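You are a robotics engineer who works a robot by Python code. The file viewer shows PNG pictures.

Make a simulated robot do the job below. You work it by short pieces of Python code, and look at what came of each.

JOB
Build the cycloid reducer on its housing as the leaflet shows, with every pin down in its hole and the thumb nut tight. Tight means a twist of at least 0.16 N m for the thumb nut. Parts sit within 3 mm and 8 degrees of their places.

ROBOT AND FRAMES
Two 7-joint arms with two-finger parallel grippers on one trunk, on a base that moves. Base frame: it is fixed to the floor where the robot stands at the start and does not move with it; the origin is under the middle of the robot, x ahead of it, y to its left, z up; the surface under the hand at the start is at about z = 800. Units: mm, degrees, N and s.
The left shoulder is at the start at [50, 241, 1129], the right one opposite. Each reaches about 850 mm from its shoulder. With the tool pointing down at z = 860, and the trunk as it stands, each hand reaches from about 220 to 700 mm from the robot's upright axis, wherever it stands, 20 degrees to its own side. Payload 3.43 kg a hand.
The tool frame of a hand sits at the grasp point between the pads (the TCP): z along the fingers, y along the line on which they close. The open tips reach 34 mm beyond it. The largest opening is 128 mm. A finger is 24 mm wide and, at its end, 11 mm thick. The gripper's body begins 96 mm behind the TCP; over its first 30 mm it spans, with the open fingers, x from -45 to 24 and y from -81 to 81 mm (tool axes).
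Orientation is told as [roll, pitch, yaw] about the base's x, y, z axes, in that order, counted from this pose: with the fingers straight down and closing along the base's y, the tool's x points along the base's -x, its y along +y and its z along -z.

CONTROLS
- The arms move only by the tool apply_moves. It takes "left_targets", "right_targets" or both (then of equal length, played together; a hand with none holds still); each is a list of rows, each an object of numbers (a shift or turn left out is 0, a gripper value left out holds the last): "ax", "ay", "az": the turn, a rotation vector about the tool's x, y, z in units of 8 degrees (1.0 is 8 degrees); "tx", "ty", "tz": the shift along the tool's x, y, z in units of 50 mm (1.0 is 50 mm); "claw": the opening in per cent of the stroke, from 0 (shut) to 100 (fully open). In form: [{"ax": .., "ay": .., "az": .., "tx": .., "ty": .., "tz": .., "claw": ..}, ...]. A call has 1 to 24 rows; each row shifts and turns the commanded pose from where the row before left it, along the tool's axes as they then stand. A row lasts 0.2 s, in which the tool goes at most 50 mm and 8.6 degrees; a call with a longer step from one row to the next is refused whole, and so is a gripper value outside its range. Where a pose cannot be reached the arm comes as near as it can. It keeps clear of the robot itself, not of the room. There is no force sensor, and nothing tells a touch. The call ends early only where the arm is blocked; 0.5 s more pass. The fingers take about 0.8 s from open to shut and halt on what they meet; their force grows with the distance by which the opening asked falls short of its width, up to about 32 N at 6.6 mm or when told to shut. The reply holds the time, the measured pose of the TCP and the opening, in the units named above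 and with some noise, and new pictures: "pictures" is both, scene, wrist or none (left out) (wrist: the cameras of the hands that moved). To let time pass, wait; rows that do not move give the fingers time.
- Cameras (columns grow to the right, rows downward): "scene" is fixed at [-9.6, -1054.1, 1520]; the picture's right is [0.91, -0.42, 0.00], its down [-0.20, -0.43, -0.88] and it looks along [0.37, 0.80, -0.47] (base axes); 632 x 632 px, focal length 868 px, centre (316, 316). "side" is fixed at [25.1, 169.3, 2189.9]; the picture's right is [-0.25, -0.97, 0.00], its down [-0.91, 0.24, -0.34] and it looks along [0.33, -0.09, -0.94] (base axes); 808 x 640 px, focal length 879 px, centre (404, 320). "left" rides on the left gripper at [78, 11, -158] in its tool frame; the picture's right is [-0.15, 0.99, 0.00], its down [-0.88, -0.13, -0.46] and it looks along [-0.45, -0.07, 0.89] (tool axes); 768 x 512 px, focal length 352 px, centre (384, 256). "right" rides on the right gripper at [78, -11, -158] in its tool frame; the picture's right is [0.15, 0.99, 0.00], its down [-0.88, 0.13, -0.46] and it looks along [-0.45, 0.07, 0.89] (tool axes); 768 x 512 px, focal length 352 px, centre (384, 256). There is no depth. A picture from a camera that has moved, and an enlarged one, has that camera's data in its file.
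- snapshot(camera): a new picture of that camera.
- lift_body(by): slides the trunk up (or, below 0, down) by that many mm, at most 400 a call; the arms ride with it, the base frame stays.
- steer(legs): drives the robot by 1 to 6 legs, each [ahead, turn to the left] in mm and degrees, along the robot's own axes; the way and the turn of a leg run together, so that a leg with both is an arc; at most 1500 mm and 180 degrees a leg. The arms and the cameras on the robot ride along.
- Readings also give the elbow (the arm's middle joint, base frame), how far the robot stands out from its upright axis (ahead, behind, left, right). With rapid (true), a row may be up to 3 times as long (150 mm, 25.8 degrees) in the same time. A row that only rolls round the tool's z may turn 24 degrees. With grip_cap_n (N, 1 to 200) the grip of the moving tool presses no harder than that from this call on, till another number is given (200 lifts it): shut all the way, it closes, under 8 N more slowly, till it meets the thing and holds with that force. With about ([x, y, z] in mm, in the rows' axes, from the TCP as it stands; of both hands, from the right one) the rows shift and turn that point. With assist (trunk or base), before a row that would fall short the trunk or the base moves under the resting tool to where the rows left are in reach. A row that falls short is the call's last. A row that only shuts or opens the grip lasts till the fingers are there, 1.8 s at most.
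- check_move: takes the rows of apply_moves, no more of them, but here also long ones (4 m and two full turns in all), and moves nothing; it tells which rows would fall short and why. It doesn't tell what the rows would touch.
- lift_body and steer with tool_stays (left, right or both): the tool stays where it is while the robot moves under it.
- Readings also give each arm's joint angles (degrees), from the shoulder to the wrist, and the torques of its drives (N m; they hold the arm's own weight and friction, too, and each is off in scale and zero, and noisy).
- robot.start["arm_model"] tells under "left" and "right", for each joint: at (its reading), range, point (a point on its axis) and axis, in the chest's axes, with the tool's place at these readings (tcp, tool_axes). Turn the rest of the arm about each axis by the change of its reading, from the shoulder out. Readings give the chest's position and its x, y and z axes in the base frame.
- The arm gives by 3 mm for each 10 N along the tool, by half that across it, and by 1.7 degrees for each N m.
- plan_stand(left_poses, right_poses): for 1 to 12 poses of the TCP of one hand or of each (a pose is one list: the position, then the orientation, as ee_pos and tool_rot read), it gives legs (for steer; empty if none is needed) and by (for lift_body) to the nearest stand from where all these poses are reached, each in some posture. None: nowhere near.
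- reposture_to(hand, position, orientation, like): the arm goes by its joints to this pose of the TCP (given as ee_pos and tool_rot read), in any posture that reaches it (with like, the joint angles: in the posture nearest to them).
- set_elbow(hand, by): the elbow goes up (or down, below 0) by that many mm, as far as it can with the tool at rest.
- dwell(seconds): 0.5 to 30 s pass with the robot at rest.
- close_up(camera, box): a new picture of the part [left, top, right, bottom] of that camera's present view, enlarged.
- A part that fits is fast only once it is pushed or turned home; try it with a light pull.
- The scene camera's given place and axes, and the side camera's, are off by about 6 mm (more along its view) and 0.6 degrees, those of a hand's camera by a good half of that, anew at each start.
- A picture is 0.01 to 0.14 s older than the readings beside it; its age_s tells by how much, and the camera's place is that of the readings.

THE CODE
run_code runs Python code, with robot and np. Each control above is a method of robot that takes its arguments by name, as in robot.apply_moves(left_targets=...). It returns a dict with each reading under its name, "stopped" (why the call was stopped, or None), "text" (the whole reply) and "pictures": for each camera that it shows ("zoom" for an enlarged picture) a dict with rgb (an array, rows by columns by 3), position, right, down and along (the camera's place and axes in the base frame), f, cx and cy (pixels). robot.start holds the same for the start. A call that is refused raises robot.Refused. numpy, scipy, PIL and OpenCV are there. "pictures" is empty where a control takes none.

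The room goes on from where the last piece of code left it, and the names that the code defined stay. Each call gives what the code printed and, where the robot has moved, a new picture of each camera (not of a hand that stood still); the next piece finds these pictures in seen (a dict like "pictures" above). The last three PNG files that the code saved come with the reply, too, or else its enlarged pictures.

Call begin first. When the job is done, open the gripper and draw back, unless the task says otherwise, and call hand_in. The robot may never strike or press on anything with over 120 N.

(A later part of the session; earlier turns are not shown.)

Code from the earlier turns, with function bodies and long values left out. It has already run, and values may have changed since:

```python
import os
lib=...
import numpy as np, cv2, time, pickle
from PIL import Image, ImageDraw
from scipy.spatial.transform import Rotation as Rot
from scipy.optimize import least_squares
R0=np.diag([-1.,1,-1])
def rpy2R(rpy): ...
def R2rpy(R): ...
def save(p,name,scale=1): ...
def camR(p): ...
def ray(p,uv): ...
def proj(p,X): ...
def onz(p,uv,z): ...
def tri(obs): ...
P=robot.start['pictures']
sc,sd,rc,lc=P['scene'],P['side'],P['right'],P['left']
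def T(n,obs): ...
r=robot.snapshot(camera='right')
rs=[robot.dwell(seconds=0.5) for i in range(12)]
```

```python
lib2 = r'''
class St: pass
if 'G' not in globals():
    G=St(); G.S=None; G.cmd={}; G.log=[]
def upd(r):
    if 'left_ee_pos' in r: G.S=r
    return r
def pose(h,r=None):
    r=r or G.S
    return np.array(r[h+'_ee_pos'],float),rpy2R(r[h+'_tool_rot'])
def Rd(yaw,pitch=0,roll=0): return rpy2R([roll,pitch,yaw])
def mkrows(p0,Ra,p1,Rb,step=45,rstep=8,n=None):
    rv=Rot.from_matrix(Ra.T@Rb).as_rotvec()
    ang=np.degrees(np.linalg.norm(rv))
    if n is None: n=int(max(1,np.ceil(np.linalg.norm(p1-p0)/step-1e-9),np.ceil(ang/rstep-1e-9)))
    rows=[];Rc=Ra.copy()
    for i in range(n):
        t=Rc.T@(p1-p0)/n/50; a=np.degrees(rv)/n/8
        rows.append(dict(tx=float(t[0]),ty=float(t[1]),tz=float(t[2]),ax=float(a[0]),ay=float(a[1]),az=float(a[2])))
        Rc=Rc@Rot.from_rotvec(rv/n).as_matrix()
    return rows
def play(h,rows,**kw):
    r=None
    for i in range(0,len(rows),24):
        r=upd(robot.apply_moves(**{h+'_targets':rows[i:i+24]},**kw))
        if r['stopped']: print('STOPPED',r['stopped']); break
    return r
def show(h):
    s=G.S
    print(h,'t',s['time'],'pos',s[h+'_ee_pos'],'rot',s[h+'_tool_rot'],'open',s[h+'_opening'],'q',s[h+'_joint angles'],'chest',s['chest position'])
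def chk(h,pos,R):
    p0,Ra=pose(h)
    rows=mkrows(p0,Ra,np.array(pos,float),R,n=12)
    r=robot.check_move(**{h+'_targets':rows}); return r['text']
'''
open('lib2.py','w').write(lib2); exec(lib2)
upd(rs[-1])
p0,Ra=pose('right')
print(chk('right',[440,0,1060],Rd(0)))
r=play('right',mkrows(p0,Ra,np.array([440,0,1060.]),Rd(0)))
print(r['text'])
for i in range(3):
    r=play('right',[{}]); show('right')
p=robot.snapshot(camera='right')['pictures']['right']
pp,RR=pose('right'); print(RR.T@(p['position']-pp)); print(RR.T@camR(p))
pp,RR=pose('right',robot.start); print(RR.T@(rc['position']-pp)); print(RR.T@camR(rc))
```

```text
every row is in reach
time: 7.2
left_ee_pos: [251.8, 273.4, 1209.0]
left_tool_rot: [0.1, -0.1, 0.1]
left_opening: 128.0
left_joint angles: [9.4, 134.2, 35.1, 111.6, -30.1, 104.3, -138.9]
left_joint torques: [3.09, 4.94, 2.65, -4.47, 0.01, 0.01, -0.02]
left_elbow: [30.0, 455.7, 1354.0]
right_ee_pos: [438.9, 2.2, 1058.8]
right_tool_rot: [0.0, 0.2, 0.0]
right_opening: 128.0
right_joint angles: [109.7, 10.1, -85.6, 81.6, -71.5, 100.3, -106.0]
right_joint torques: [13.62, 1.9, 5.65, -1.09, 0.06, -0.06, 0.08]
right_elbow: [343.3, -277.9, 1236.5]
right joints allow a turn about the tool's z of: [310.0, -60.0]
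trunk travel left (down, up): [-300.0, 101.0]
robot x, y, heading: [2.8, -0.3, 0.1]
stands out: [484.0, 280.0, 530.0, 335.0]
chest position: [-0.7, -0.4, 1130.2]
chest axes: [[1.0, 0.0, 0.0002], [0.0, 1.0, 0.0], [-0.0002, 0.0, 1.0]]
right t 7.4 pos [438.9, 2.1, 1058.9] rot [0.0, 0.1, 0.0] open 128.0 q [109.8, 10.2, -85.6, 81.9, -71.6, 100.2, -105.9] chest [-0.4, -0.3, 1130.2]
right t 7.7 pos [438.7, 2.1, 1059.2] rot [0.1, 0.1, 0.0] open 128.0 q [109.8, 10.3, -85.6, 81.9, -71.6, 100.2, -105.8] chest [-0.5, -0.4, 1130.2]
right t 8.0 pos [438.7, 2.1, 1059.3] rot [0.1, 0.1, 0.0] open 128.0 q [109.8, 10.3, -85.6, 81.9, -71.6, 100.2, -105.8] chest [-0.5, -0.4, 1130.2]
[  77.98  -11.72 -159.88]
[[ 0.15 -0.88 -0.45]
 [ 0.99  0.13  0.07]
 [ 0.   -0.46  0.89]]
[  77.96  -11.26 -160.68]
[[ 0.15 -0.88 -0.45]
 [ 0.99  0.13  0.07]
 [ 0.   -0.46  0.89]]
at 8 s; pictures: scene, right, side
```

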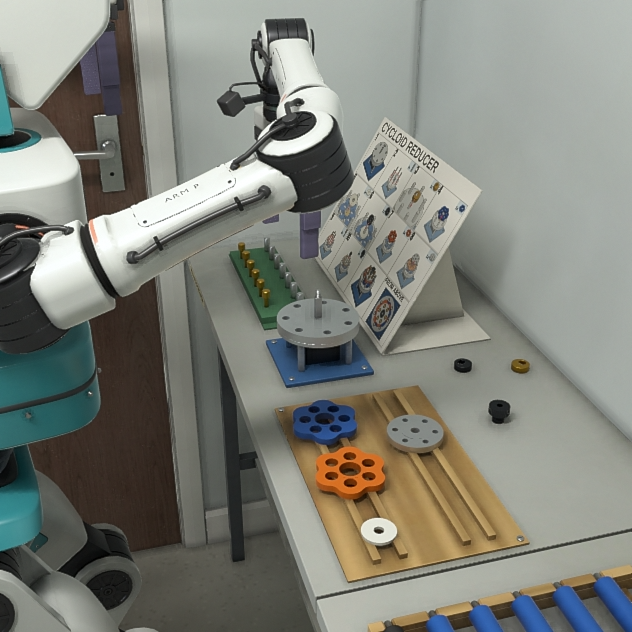

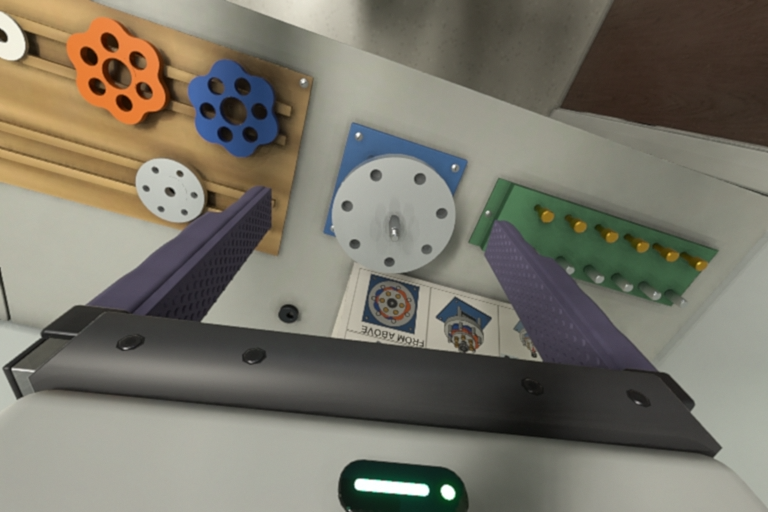

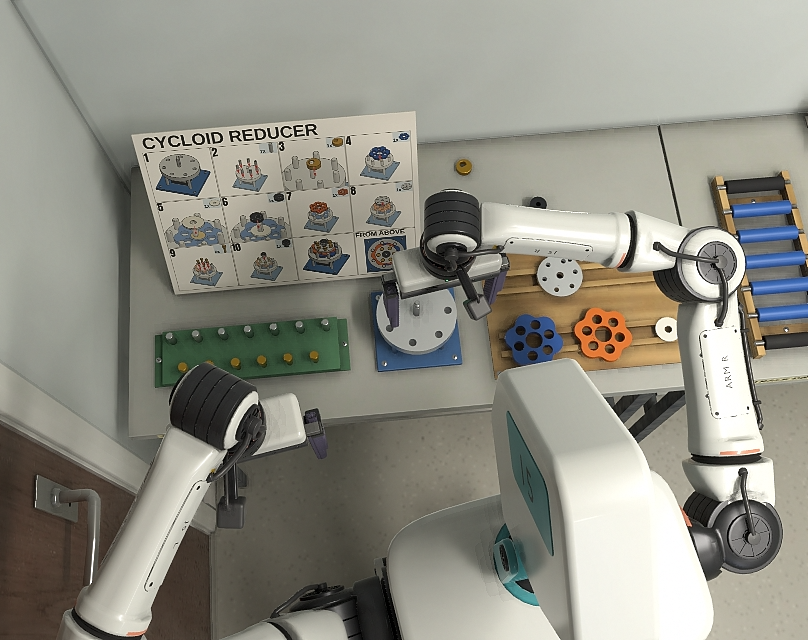

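```python
lib3 = r'''
def go(h,pos=None,R=None,claw=None,step=45,rstep=8,n=None,settle=1,**kw):
    p0,Ra=G.cmd[h]
    p1=p0.copy() if pos is None else np.array(pos,float)
    Rb=Ra.copy() if R is None else R
    rows=mkrows(p0,Ra,p1,Rb,step,rstep,n)
    if claw is not None: rows[0]['claw']=float(claw)
    rows+=[{} for i in range(settle)]
    r=play(h,rows,**kw)
    G.cmd[h]=(p1,Rb)
    pm,Rm=pose(h)
    e=pm-p1; er=np.degrees(Rot.from_matrix(Rm@Rb.T).as_rotvec())
    G.log.append((h,r['time'],p1,Rb,pm,Rm,r[h+'_joint angles'],r[h+'_joint torques']))
    if r['stopped'] or np.linalg.norm(e)>5 or np.linalg.norm(er)>1.5:
        print('!! off',h,e,er,r['stopped']); print(r['text'][:400])
        raise RuntimeError('move fell short')
    return r
def rel(h,d,**kw): return go(h,G.cmd[h][0]+np.array(d,float),**kw)
def err(h):
    pm,Rm=pose(h); p1,Rb=G.cmd[h]
    return pm-p1,np.degrees(Rot.from_matrix(Rm@Rb.T).as_rotvec())
def snap(c):
    p=dict(robot.snapshot(camera=c)['pictures'][c]); return tag(p,c)
def tag(p,c):
    p['cam']=c
    p['cmd']={k:(v[0].copy(),v[1].copy()) for k,v in G.cmd.items()}
    p['read']={k:pose(k) for k in ('left','right')}
    p['t']=G.S['time']
    return p
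SZ={'left':(768,512),'right':(768,512),'scene':(632,632),'side':(808,640)}
def zoom(c,box):
    W,H=SZ[c]
    l,t,r_,b=box
    w,h_=r_-l,b-t
    l=min(max(l,0),W-w);t=min(max(t,0),H-h_)
    box=[int(round(max(l,0))),int(round(max(t,0))),int(round(min(l+w,W))),int(round(min(t+h_,H)))]
    p=dict(robot.close_up(camera=c,box=box)['pictures']['zoom']); p['box']=box
    return tag(p,c)
def zoomat(c,X,rad,ref=None):
    ref=ref or snap(c)
    uv=proj(ref,X); d=(np.array(X)-ref['position'])@ref['along']; s=rad*ref['f']/d
    W,H=SZ[c]; s=max(s,H/12); s=min(s,H/2); a=W/H
    return zoom(c,[uv[0]-s*a,uv[1]-s,uv[0]+s*a,uv[1]+s])
'''
open('lib3.py','w').write(lib3); exec(lib3)
G.cmd={'right':(np.array([440,0,1060.]),Rd(0)),'left':pose('left',robot.start)}
HC=np.array([487,17,886.])
cal=[]
for pos,rpy in [([487,17,1010],[0,0,0]),([487,17,1070],[0,0,0]),([450,-20,1020],[0,0,0]),([500,50,1020],[0,0,0]),([487,17,1010],[0,0,30]),([487,17,1010],[0,0,60]),([487,17,1010],[0,0,-30]),([450,17,1020],[0,-12,0]),([487,0,1020],[12,0,0]),([487,17,1010],[0,0,0])]:
    go('right',pos,rpy2R(rpy),settle=2)
    z=zoomat('right',HC,72); cal.append(z)
    pp,RR=G.cmd['right']
    print(pos,rpy,*err('right'),RR.T@(z['position']-pp),G.S['right_joint angles'])
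save(cal[0],'z0.png',1.5);save(cal[5],'z1.png',1.5)
```

```text
[487, 17, 1010] [0, 0, 0] [ 0.1  1.5 -0.9] [0.  0.2 0. ] [  78.   -10.8 -158.5] [104.4, 4.7, -89.3, 70.2, -77.0, 96.6, -113.6]
[487, 17, 1070] [0, 0, 0] [-1.1  0.8  0.3] [ 0.1  0.1 -0. ] [  78.1  -11.7 -160.3] [109.7, 2.8, -86.0, 64.5, -74.0, 102.6, -115.8]
[450, -20, 1020] [0, 0, 0] [-0.4  1.3 -0.1] [ 0.1 -0.  -0.1] [  77.8  -10.9 -159.2] [107.0, 14.2, -88.8, 85.8, -74.0, 96.3, -107.3]
[500, 50, 1020] [0, 0, 0] [-1.3  0.7  1.6] [0.  0.1 0. ] [  78.9  -10.3 -161.4] [105.9, -3.0, -89.6, 59.0, -76.0, 97.7, -117.0]
[487, 17, 1010] [0, 0, 30] [0.7 0.3 0. ] [ 0.01 -0.22  0.2 ] [  77.02  -10.61 -159.9 ] [103.9, 4.9, -87.9, 70.7, -78.1, 97.4, -143.4]
[487, 17, 1010] [0, 0, 60] [0.7 0.1 0.3] [ 0.22 -0.01  0.  ] [  78.85  -10.42 -158.3 ] [100.2, 4.7, -82.3, 70.8, -83.1, 101.0, -172.5]
[487, 17, 1010] [0, 0, -30] [-1.4  1.5 -1.8] [-0.09  0.05 -0.2 ] [  79.06  -10.66 -159.1 ] [102.0, 4.6, -85.3, 70.5, -80.5, 99.4, -82.7]
[450, 17, 1020] [0, -12, 0] [-0.7  1.6  0.9] [-0.1  -0.3   0.28] [  79.15  -11.8  -160.56] [104.7, 10.0, -84.5, 92.2, -87.4, 95.8, -97.7]
[487, 0, 1020] [12, 0, 0] [0.2 1.  0.4] [ 0.4 -0.1  0.2] [  78.1   -11.32 -159.34] [98.1, 15.7, -78.9, 80.1, -79.3, 93.1, -113.6]
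[487, 17, 1010] [0, 0, 0] [-0.1  0.8  0.4] [-0.3 -0.   0.2] [  78.7  -11.4 -161. ] [101.4, 4.5, -84.3, 70.4, -81.5, 100.1, -112.9]
at 21 s; pictures: scene, right, side, z0.png, z1.png
```

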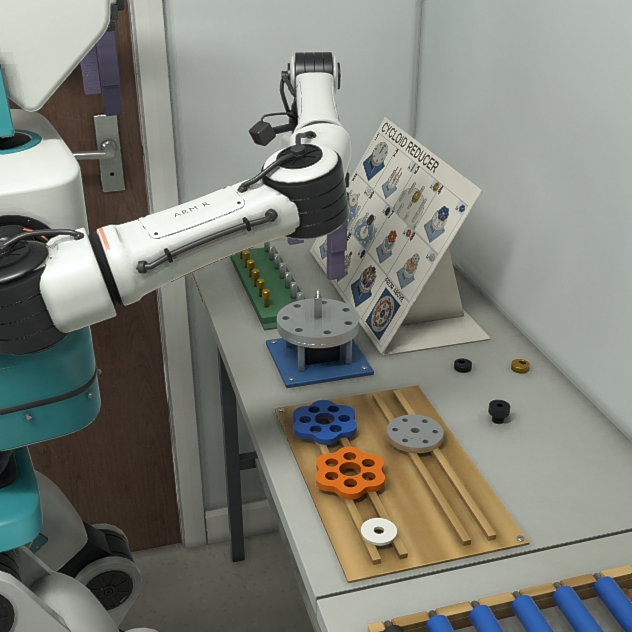

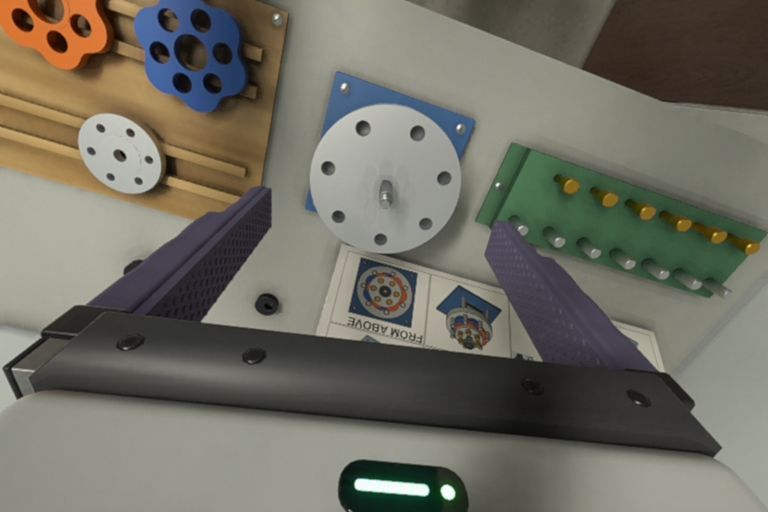

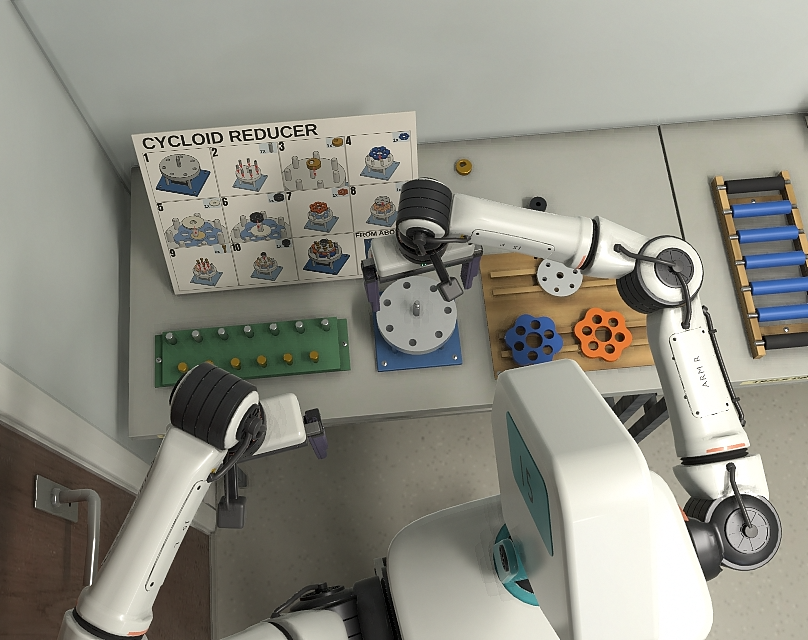

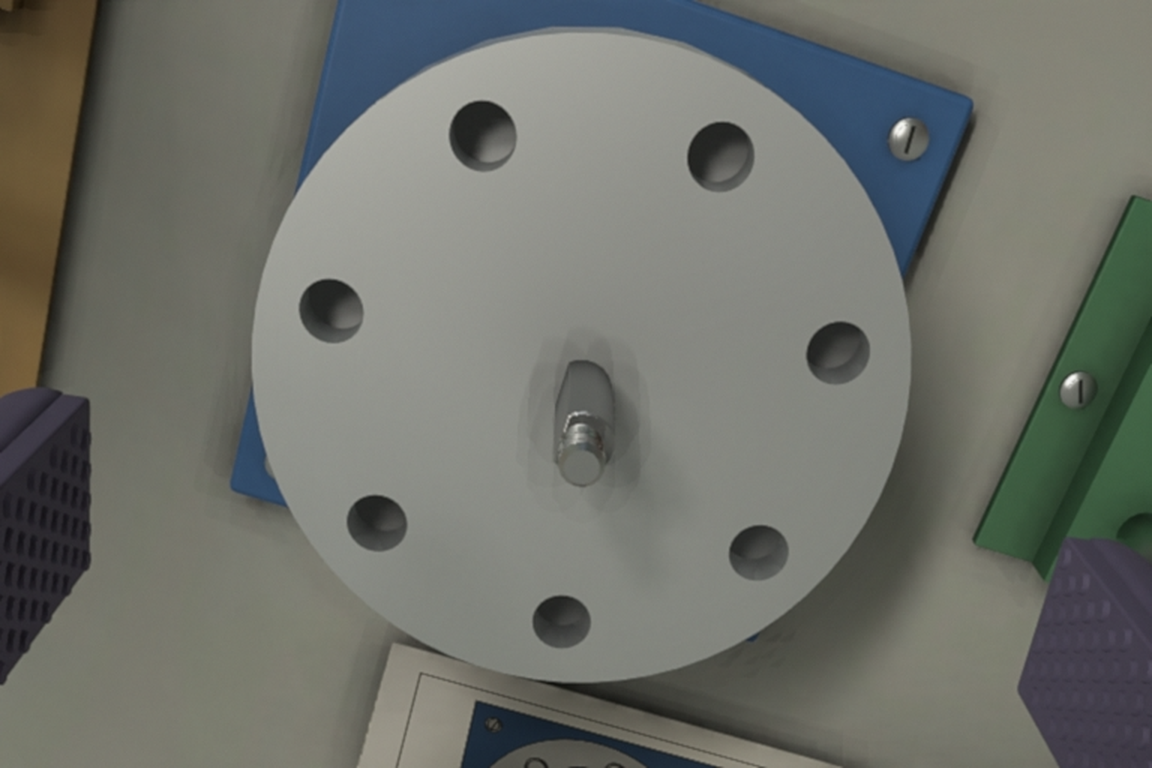

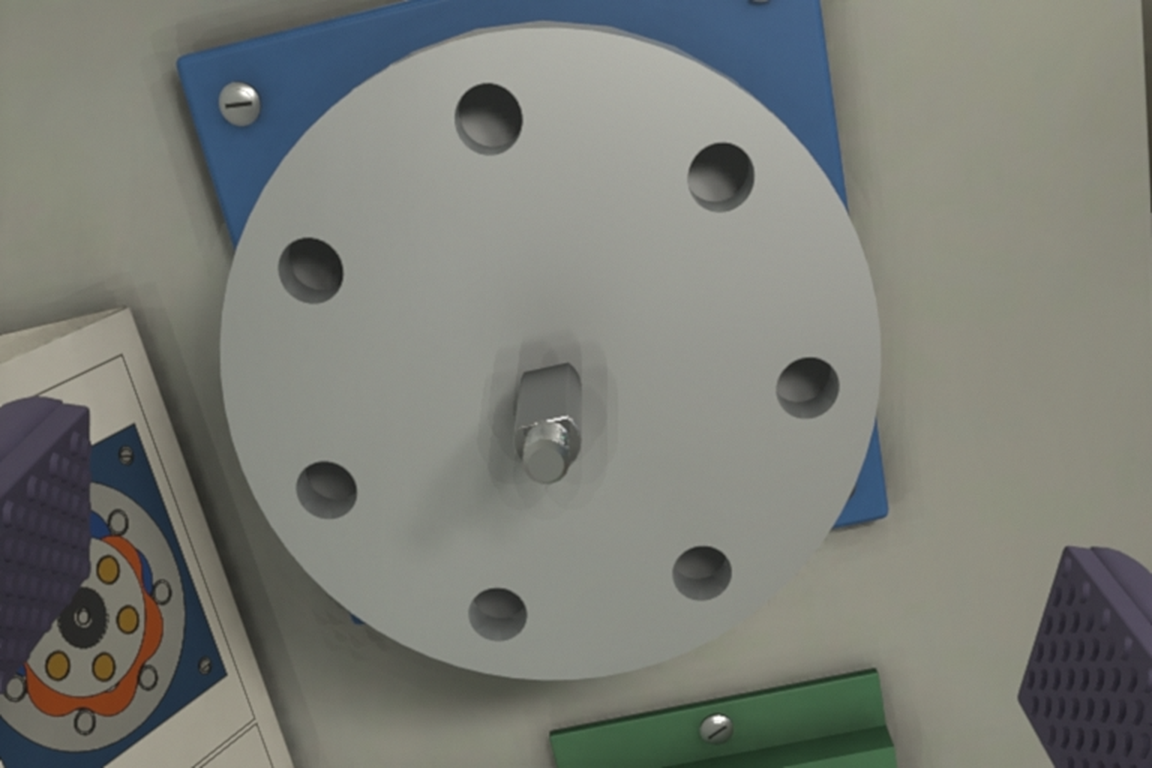

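```python
lib4 = r'''
from scipy.ndimage import map_coordinates, gaussian_filter, gaussian_filter1d
def setcam(p,pos,Rc):
    q=dict(p); q['position']=np.array(pos,float); q['right'],q['down'],q['along']=Rc[:,0].copy(),Rc[:,1].copy(),Rc[:,2].copy(); return q
def circ(c,r,n=48,a0=0,a1=360,R=None):
    t=np.radians(np.linspace(a0,a1,n,endpoint=(a1-a0)<360))
    X=np.stack([r*np.cos(t),r*np.sin(t),0*t],-1)
    if R is not None: X=X@R.T
    return X+np.asarray(c,float)
def smooth(p):
    if '_sm' not in p: p['_sm']=np.stack([gaussian_filter(p['rgb'][...,k].astype(np.float32),0.8) for k in range(3)],0)
    return p['_sm']
def edges(p,uv,nrm,rng,pol=0,thr=2.0,prior=0.3):
    # search along nrm; pol=+1: brighter along nrm, -1 darker, 0 any colour change
    im=smooth(p); s=np.arange(-rng-1,rng+1.01,0.25)
    pts=uv[:,None,:]+s[None,:,None]*nrm[:,None,:]
    v=np.stack([map_coordinates(im[k],[pts[...,1]-.5,pts[...,0]-.5],order=1,mode='nearest') for k in range(3)],-1)
    g=gaussian_filter1d(v,2,axis=1,order=1)*4
    m=np.sqrt((g**2).mean(-1)) if pol==0 else pol*g.mean(-1)
    w=1-prior*(s/(rng+1))**2
    k=np.argmax((m*w)[:,2:-2],1)+2; i=np.arange(len(uv))
    a,b,c=m[i,k-1],m[i,k],m[i,k+1]
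    d=np.clip(0.5*(a-c)/np.minimum(a-2*b+c,-1e-6),-1,1)
    off=s[k]+d*0.25
    H,W=im.shape[1:]
    e=uv+off[:,None]*nrm
    ok=(b>thr)&(k>2)&(k<len(s)-3)&(e[:,0]>2)&(e[:,0]<W-2)&(e[:,1]>2)&(e[:,1]<H-2)
    return e,ok,b
def curve2d(p,X,closed=True):
    uv=proj(p,X)
    t=(np.roll(uv,-1,0)-np.roll(uv,1,0)) if closed else np.gradient(uv,axis=0)
    t/=np.linalg.norm(t,axis=1)[:,None]+1e-12
    n=np.stack([t[:,1],-t[:,0]],-1)
    if ((uv-uv.mean(0))*n).sum()<0: n=-n
    return uv,n
def fit(model,x0,rngs=(12,6,3,2),prior=None,thr=2.0,fs=0.5,verbose=False):
    # model(x)-> list of (pic, X3d, closed, pol)
    x=np.array(x0,float)
    for rng in rngs:
        obs=[]
        for (p,X,cl,pol) in model(x):
            uv,n=curve2d(p,X,cl); e,ok,b=edges(p,uv,n,rng,pol,thr)
            if p.get('mask') is not None:
                H,W=p['mask'].shape
                ok&=p['mask'][np.clip(e[:,1].astype(int),0,H-1),np.clip(e[:,0].astype(int),0,W-1)]
            obs.append((e,n,ok))
        def res(x,pr=True):
            out=[(((proj(p,X)-e)*n).sum(1))[ok] for (p,X,cl,pol),(e,n,ok) in zip(model(x),obs)]
            if prior is not None and pr: out.append(np.atleast_1d(prior(x)))
            return np.concatenate(out)
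        s=least_squares(res,x,loss='cauchy',f_scale=max(fs,rng/6),x_scale='jac'); x=s.x
    r=res(x,False)
    info=dict(n=len(r),inl=float((abs(r)<1).mean()) if len(r) else 0,med=float(np.median(abs(r))) if len(r) else 9,obs=obs,J=s.jac)
    return x,info
def draw(p,curves,name,scale=1.5,pts=None,col=(255,0,0)):
    im=np.array(Image.fromarray(p['rgb']).resize((int(p['rgb'].shape[1]*scale),int(p['rgb'].shape[0]*scale)),Image.LANCZOS))
    for X in curves:
        uv=proj(p,X)*scale-.5
        for u in np.atleast_2d(uv):
            if np.all(np.abs(u)<1e4): cv2.circle(im,(int(round(u[0]*16)),int(round(u[1]*16))),14,col,-1,cv2.LINE_AA,4)
    if pts is not None:
        for u in pts*scale-.5: cv2.circle(im,(int(round(u[0]*16)),int(round(u[1]*16))),14,(0,255,0),-1,cv2.LINE_AA,4)
    if name: Image.fromarray(im).save(name)
    return im
def pert(p,x,pivot):
    # move the camera: rotation (deg) about pivot, then shift
    dR=Rot.from_rotvec(np.radians(x[3:6])).as_matrix()
    smooth(p)
    return setcam(p,pivot+dR@(p['position']-pivot)+x[:3],dR@orth(camR(p)))
def orth(M):
    u,s,vt=np.linalg.svd(M); return u@vt
'''
open('lib4.py','w').write(lib4); exec(lib4)
uvs=np.array([(483,135),(720,156),(838,352),(759,552),(561,621),(377,523),(331,310)])/1.5
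X=np.array([onz(cal[0],u,886) for u in uvs]); c=X.mean(0); print(c,np.linalg.norm(X-c,axis=1),np.degrees(np.arctan2(*(X-c)[:,[1,0]].T)))
print(np.linalg.norm(onz(cal[0],np.array([300,310])/1.5,886)-onz(cal[0],np.array([363,310])/1.5,886)),np.linalg.norm(onz(cal[0],np.array([252,350])/1.5,886)-onz(cal[0],np.array([911,365])/1.5,886)))
for z in cal:
    g=cv2.cvtColor(z['rgb'],cv2.COLOR_RGB2GRAY)
pickle.dump(cal,open('cal.pkl','wb'))
```

```text
[487.79  18.25 886.  ] [48.08 48.03 48.1  48.14 48.05 48.12 48.11] [-150.77  157.96  106.47   55.11    3.48  -47.71  -99.29]
11.537181317692236 122.4739212695394
at 21 s; pictures: none, as the robot has not moved
```

```python
Hs=St(); Hs.c=np.array([487.8,18.25,886.]); Hs.R=48.0; Hs.ph=3.6; Hs.rh=5.75; Hs.Rp=61.2
def hole(k): 
    a=np.radians(Hs.ph+k*360/7); return Hs.c+Hs.R*np.array([np.cos(a),np.sin(a),0])
def pnp_house(p,ks=range(7),rngs=(14,8,4,2),free=False,rim=True):
    def model(x):
        q=pert(p,x,Hs.c)
        rh,Rp=(x[6],x[7]) if free else (Hs.rh,Hs.Rp)
        out=[(q,circ(hole(k),rh,40),True,1) for k in ks]
        return out
    x0=[0]*6+([Hs.rh,Hs.Rp] if free else [])
    x,info=fit(model,x0,rngs,prior=(lambda x:[x[7]-Hs.Rp]) if free else None)
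    return pert(p,x,Hs.c),x,info
calq=[]
for z in cal:
    q,x,info=pnp_house(z,free=True); calq.append(q)
    pp,RR=z['cmd']['right']
    print(x,info['n'],round(info['inl'],2),round(info['med'],2),'| cam in tool',RR.T@(q['position']-pp))
Hs.rh=x[6]
_=draw(calq[7],[circ(hole(k),Hs.rh,24) for k in range(7)]+[circ(Hs.c,61,90)],'z0.png')
```

```text
[-0.06 -0.07 -0.59  0.02 -0.12  0.02  5.84 61.2 ] 280 1.0 0.04 | cam in tool [  78.66  -10.98 -157.74]
[-0.36  0.6  -4.31  0.14 -0.2  -0.05  5.84 61.2 ] 280 1.0 0.04 | cam in tool [  79.69  -11.9  -155.67]
[ 0.71  0.88 -1.28  0.12 -0.38 -0.1   5.85 61.2 ] 280 1.0 0.04 | cam in tool [  79.09  -10.41 -157.06]
[-1.1  -2.73 -2.74  0.03 -0.23 -0.02  5.83 61.2 ] 280 1.0 0.05 | cam in tool [  81.2   -13.16 -158.4 ]
[-2.64  0.81 -2.16  0.13 -0.18 -0.01  5.84 61.2 ] 280 1.0 0.04 | cam in tool [  80.     -8.68 -157.44]
[-3.45  2.88 -0.59  0.11 -0.07  0.08  5.84 61.2 ] 280 1.0 0.05 | cam in tool [  78.72   -6.08 -157.53]
[-0.19 -2.8  -1.77  0.03 -0.27 -0.11  5.84 61.2 ] 280 1.0 0.05 | cam in tool [  78.92  -13.8  -156.99]
[ 2.26 -0.27 -1.68 -0.01 -0.18 -0.14  5.85 61.2 ] 280 1.0 0.04 | cam in tool [  78.25  -11.64 -158.18]
[-0.54  1.08 -1.56  0.12 -0.15 -0.07  5.84 61.2 ] 280 1.0 0.04 | cam in tool [  79.49  -11.17 -157.35]
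[-0.26  0.73 -3.07  0.07 -0.16 -0.    5.84 61.2 ] 280 1.0 0.04 | cam in tool [  79.77  -10.99 -157.68]
at 21 s; pictures: z0.png
```

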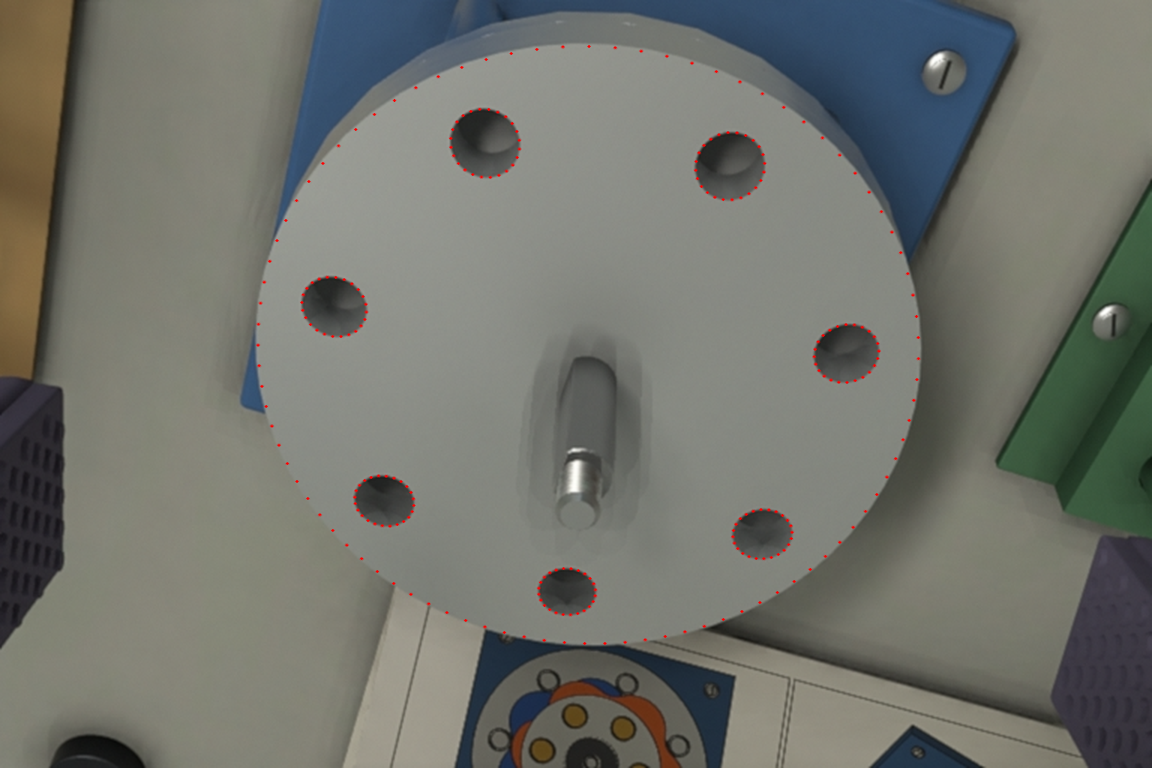

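```python
def handeye(calq,h,key='cmd',fixs=None):
    def unpack(x):
        s=x[0] if fixs is None else fixs; c=x[1:4]; Rw=Rot.from_rotvec(np.radians(x[4:7])).as_matrix(); t=x[7:10]
        Rc=orth(calq[0][key][h][1].T@camR(calq[0]))@Rot.from_rotvec(np.radians(x[10:13])).as_matrix()
        return s,c,Rw,t,Rc
    def res(x,mat=False):
        s,c,Rw,t,Rc=unpack(x); out=[]
        for q in calq:
            pc=c+s*Rw@(q['position']-Hs.c); Rq=Rw@orth(camR(q))
            Rt=Rq@Rc.T; pt=pc-Rt@t
            pp,RR=q[key][h]
            out.append(np.r_[pt-pp,np.degrees(Rot.from_matrix(Rt@RR.T).as_rotvec())*(1 if mat else 4)])
        return np.array(out) if mat else np.r_[np.concatenate(out),(x[0]-1)*1e-3]
    s=least_squares(res,[1,*Hs.c,0,0,0,78,-11 if h=='right' else 11,-158,0,0,0])
    return unpack(s.x),res(s.x,True),s
for key in ['cmd','read']:
  for fs_ in [None,50/48]:
    (s,c,Rw,t,Rc),rr,sol=handeye(calq,'right',key,fs_)
    print(key,'Rh',48*s,'c',c,'Rw',np.degrees(Rot.from_matrix(Rw).as_rotvec()),'t',t,'rms',rr.std(0)); 
    if fs_ is None: print(rr); print(np.sqrt(np.diag(np.linalg.inv(sol.jac.T@sol.jac)))*rr[:,:3].std()*np.r_[48,np.ones(12)])
```

```text
cmd Rh 49.865727222210396 c [493.73  18.72 876.66] Rw [-0.2  -0.04 -0.25] t [  77.5   -10.19 -159.32] rms [0.41 0.23 0.4  0.14 0.13 0.13]
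[[ 0.81  0.49 -0.29 -0.01  0.23 -0.06]
 [ 0.14  0.    0.13  0.08  0.06 -0.07]
 [-0.19  0.06  0.02  0.11 -0.15 -0.15]
 [-0.92 -0.47  0.81  0.02  0.13 -0.09]
 [ 0.11  0.12 -0.08 -0.02 -0.09  0.19]
 [-0.08 -0.21  0.04  0.    0.03 -0.09]
 [-0.17 -0.   -0.82 -0.09 -0.02 -0.17]
 [ 0.04  0.02  0.36 -0.17 -0.25  0.13]
 [ 0.01 -0.06 -0.07  0.28  0.06  0.19]
 [ 0.23  0.05 -0.1  -0.25  0.01  0.11]]
[0.21 0.34 0.34 1.25 0.07 0.07 0.21 0.5  0.47 1.72 0.07 0.12 0.19]
cmd Rh 50.0 c [493.76  18.71 876.6 ] Rw [-0.2  -0.04 -0.26] t [  77.71  -10.22 -160.07] rms [0.41 0.21 0.42 0.14 0.13 0.13]
read Rh 49.94839231927575 c [494.25  21.07 876.63] Rw [-0.04  0.04 -0.39] t [  76.23   -9.32 -159.74] rms [0.43 0.25 0.55 0.06 0.07 0.05]
[[ 0.2  -0.01  0.75  0.02  0.01  0.  ]
 [ 0.81  0.04  0.07  0.01 -0.05 -0.  ]
 [-0.44 -0.24  0.22  0.03 -0.16  0.02]
 [-0.02 -0.17 -0.56  0.04  0.02 -0.02]
 [-0.44  0.36  0.06  0.06  0.07  0.05]
 [ 0.16  0.16 -0.13 -0.05 -0.05 -0.03]
 [ 0.39  0.23  1.11 -0.   -0.01  0.1 ]
 [ 0.23 -0.53 -0.58 -0.09  0.03 -0.11]
 [-0.72 -0.09 -0.58 -0.09  0.11  0.03]
 [-0.17  0.25 -0.36  0.08 -0.01 -0.03]]
[0.25 0.41 0.41 1.5  0.09 0.09 0.25 0.6  0.56 2.07 0.09 0.14 0.23]
read Rh 50.0 c [494.26  21.07 876.6 ] Rw [-0.04  0.04 -0.39] t [  76.31   -9.33 -160.03] rms [0.44 0.26 0.54 0.06 0.07 0.05]
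at 21 s; pictures: none, as the robot has not moved
```

```python
(s,c,Rw,t,Rc),rr,sol=handeye(calq,'right','read',50/48)
G.HE={'right':(t,Rc)}
Hs.c=np.array([494.0,20.0,876.6]); Hs.R=50.; Hs.ph=3.25; Hs.rh=5.84*50/48; Hs.Rp=61.3*50/48
print(Hs.rh,Hs.Rp)
go('right',[400,-260,1080],Rd(0))
G.FIX={}
for cname in ['scene','side']:
    z=zoomat(cname,Hs.c,70)
    def model(x):
        q=pert(z,np.r_[0,0,0,x[:3]],z['position']); q['position']=q['position']+x[3:6]
        return [(q,circ(hole(k),Hs.rh,40),True,1) for k in range(7)]
    G.tmp=z
    save(z,cname+'.png',1.3)
    print(cname,[proj(z,hole(k))*1.3 for k in range(7)])
    G.FIX[cname]=z
for n,p,uv,zz in [('door corner floor',lc,(467,122),0),('door floor',lc,(476,5),0),('table left front',lc,(530,212),800),('table l',lc,(517,320),800),('tbl front',lc,(200,209),800),('leg',lc,(441,153),0),('leg2',lc,(213,151),0),('leg3',lc,(188,151),0),('wheel',lc,(320,85),60),('wheel',lc,(215,100),60),('back edge',sd,(430,143),800),('back edge',sd,(660,125),800),('back left',sd,(133,167),800)]:
    print(n,onz(p,uv,zz))
```

```text
6.083333333333333 63.854166666666664
scene [array([626.53, 354.93]), array([453.35, 296.99]), array([250.17, 322.82]), array([161.01, 415.48]), array([260.09, 508.98]), array([479.14, 528.64]), array([642.77, 457.74])]
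side [array([452.58, 201.62]), array([300.19, 335.89]), array([317.47, 533.68]), array([495.25, 645.47]), array([698.14, 583.67]), array([770.18, 396.98]), array([660.09, 228.37])]
door corner floor [366.36 563.1    0.  ]
door floor [ 17.33 604.82   0.  ]
table left front [413.1  502.19 800.  ]
table l [640.78 486.34 800.  ]
tbl front [327.24 -51.32 800.  ]
leg [463.29 461.33   0.  ]
leg2 [ 331.46 -392.72    0.  ]
leg3 [ 317.8  -486.53    0.  ]
wheel [170.22  69.5   60.  ]
wheel [ 163.52 -294.52   60.  ]
back edge [828.71 -87.78 800.  ]
back edge [ 759.65 -504.29  800.  ]
back left [914.75 440.59 800.  ]
at 23 s; pictures: scene, right, side, scene.png, side.png
```

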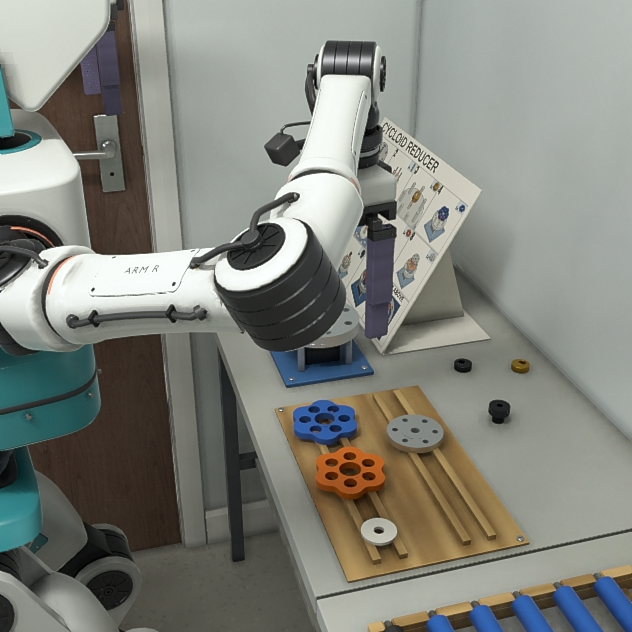

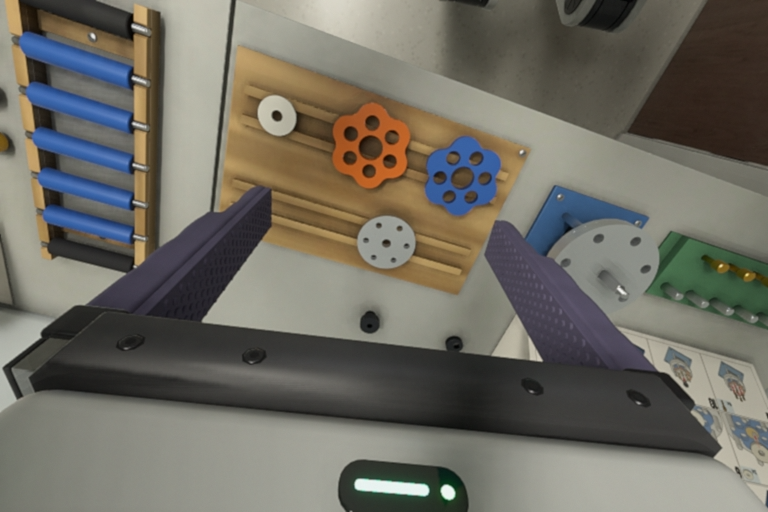

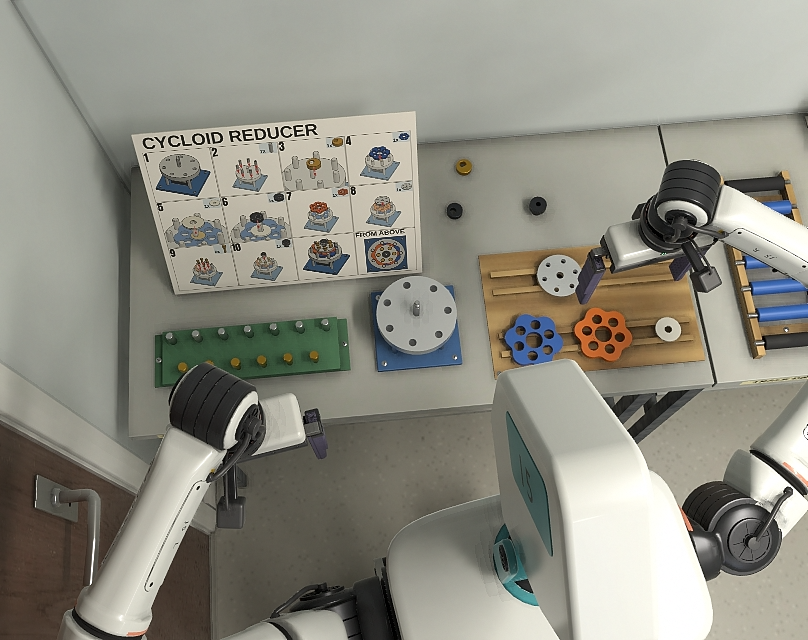

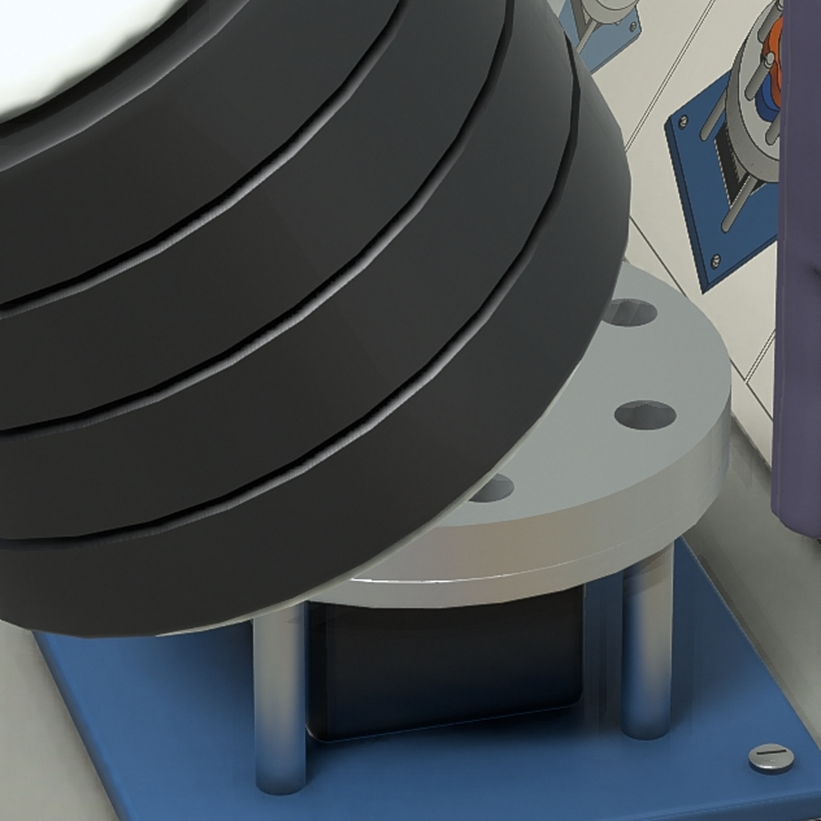

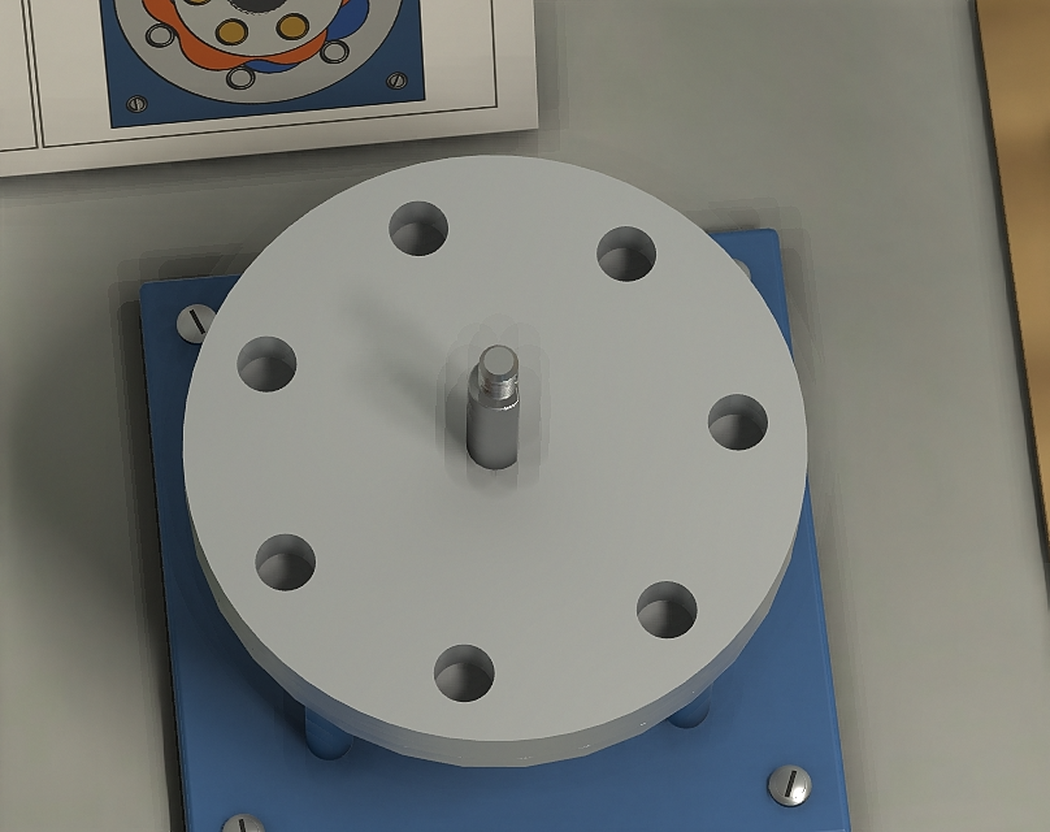

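```python
T('handle root',[(sc,(108,150)),(lc,(680,177)),(sd,(52,496))])
T('handle bend',[(lc,(634,172)),(sd,(93,497))])
go('left',[380,230,1130],Rd(0)); show('left'); print(G.S['left_elbow'])
go('left',[494,20,1060],Rd(0)); show('left'); print(G.S['left_elbow'])
calL=[]
for pos,rpy in [([494,20,1000],[0,0,0]),([494,20,1080],[0,0,0]),([455,50,1010],[0,0,0]),([505,-10,1010],[0,0,0]),([494,20,1000],[0,0,-30]),([494,20,1000],[0,0,-60]),([494,20,1000],[0,0,30]),([494,20,1000],[0,0,60]),([455,20,1010],[0,-12,0]),([494,35,1010],[-12,0,0]),([494,20,1000],[0,0,0])]:
    go('left',pos,rpy2R(rpy),settle=2)
    z=zoomat('left',Hs.c,72); calL.append(z)
    print(pos,rpy,*err('left'),G.S['left_joint angles'],G.S['left_elbow'])
calLq=[]
for z in calL:
    q,x,info=pnp_house(z,rngs=(20,14,8,4,2)); calLq.append(q)
    print(x,info['n'],round(info['inl'],2),round(info['med'],2))
for key in ['cmd','read']:
    (s,c,Rw,t,Rc),rr,sol=handeye(calLq,'left',key,None)
    print(key,'Rh',50*s,'c',c,'Rw',np.degrees(Rot.from_matrix(Rw).as_rotvec()),'t',t,'rms',rr.std(0)); print(rr)
    (s,c,Rw,t,Rc),rr,sol=handeye(calLq,'left',key,1.0)
    print(key,'Rh',50*s,'c',c,'Rw',np.degrees(Rot.from_matrix(Rw).as_rotvec()),'t',t,'rms',rr.std(0))
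```

```text
handle root [ 309.2   571.89 1018.65] [2.8 6.1 3.8]
handle bend [ 298.2   527.05 1006.51] [1.3 1.3]
left t 24.5 pos [380.8, 231.6, 1130.9] rot [0.1, 0.0, 0.1] open 128.0 q [-23.6, 138.8, 48.8, 104.1, -44.3, 91.1, -134.8] chest [-0.3, 0.5, 1129.0]
[159.3, 436.0, 1345.5]
!! off left [-64.  121.4  39. ] [ 0.1 -0.1  0.2] None
time: 25.7
left_ee_pos: [430.0, 141.4, 1099.0]
left_tool_rot: [0.1, -0.1, 0.2]
left_opening: 128.0
left_joint angles: [-61.9, 146.7, 90.5, 94.4, -64.9, 103.5, -115.6]
left_joint torques: [11.86, 0.05, 4.94, -1.92, 0.04, -0.08, -0.03]
left_elbow: [286.8, 393.8, 1260.6]
left hand out of reach, approached as far as the arm can: row 3 (row 3: joint 2 at its end (1 is at the shoulder); short by 17.0 mm
Traceback (most recent call last):
  File "code13", line 4, in <module>
    go('left',[494,20,1060],Rd(0)); show('left'); print(G.S['left_elbow'])
    ~~^^^^^^^^^^^^^^^^^^^^^^^^^^^^
RuntimeError: move fell short
at 26 s; pictures: scene, left, side
```

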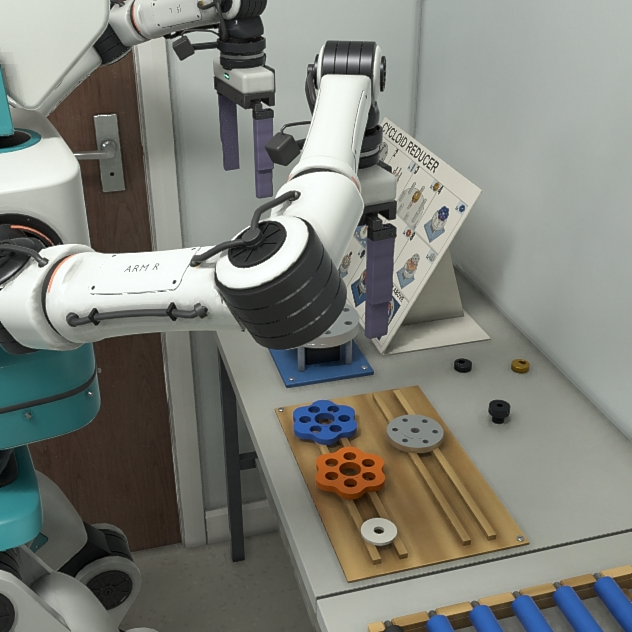

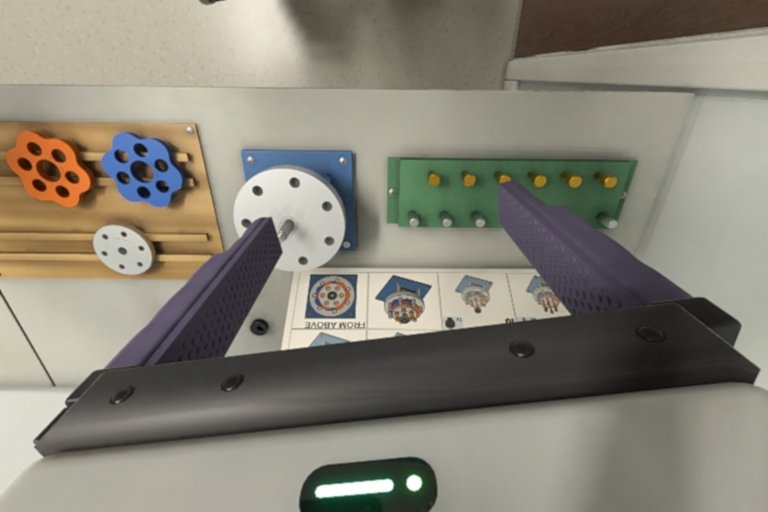

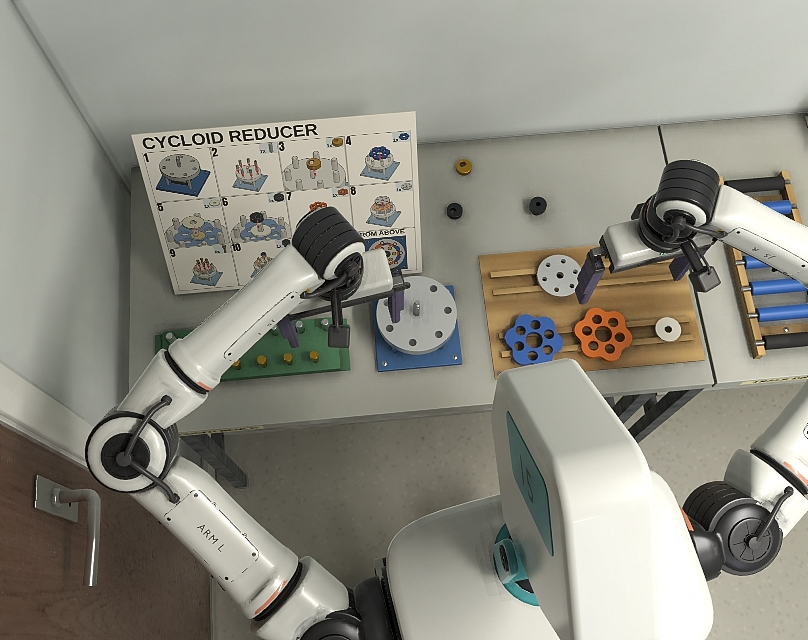

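```python
def sync(*hs):
    for h in hs or ('left','right'): G.cmd[h]=pose(h)
sync('left')
go('left',[380,220,1130],Rd(0)); show('left')
r=upd(robot.steer(legs=[[0,-35]])); print(r['text']); sync()
```

```text
left t 26.8 pos [379.5, 218.5, 1130.3] rot [-0.2, 0.0, -0.1] open 128.0 q [-43.7, 132.9, 76.4, 104.0, -54.5, 102.6, -122.8] chest [0.8, 0.2, 1126.8]
time: 28.9
left_ee_pos: [437.9, -36.1, 1128.7]
left_tool_rot: [-0.2, 0.1, -34.9]
left_opening: 128.0
left_joint angles: [-43.7, 132.9, 76.3, 103.9, -54.6, 102.7, -122.9]
left_joint torques: [9.27, 2.48, 4.77, -2.73, -0.02, -0.09, -0.02]
left_elbow: [430.7, 254.7, 1286.1]
right_ee_pos: [179.5, -441.1, 1078.7]
right_tool_rot: [0.1, -0.3, -34.6]
right_opening: 128.0
right_joint angles: [115.4, 54.9, -86.5, 106.8, -68.3, 108.3, -124.3]
right_joint torques: [10.06, -2.54, 5.16, -1.83, 0.11, 0.12, 0.09]
right_elbow: [-87.8, -526.3, 1213.2]
trunk travel left (down, up): [-299.0, 102.0]
robot x, y, heading: [-1.4, -1.1, -34.7]
stands out: [446.0, 280.0, 522.0, 546.0]
chest position: [0.7, 0.6, 1126.8]
chest axes: [[0.8208, -0.5712, 0.0], [0.5712, 0.8208, -0.0003], [0.0002, 0.0002, 1.0]]
at 29 s; pictures: scene, right, left, side
```

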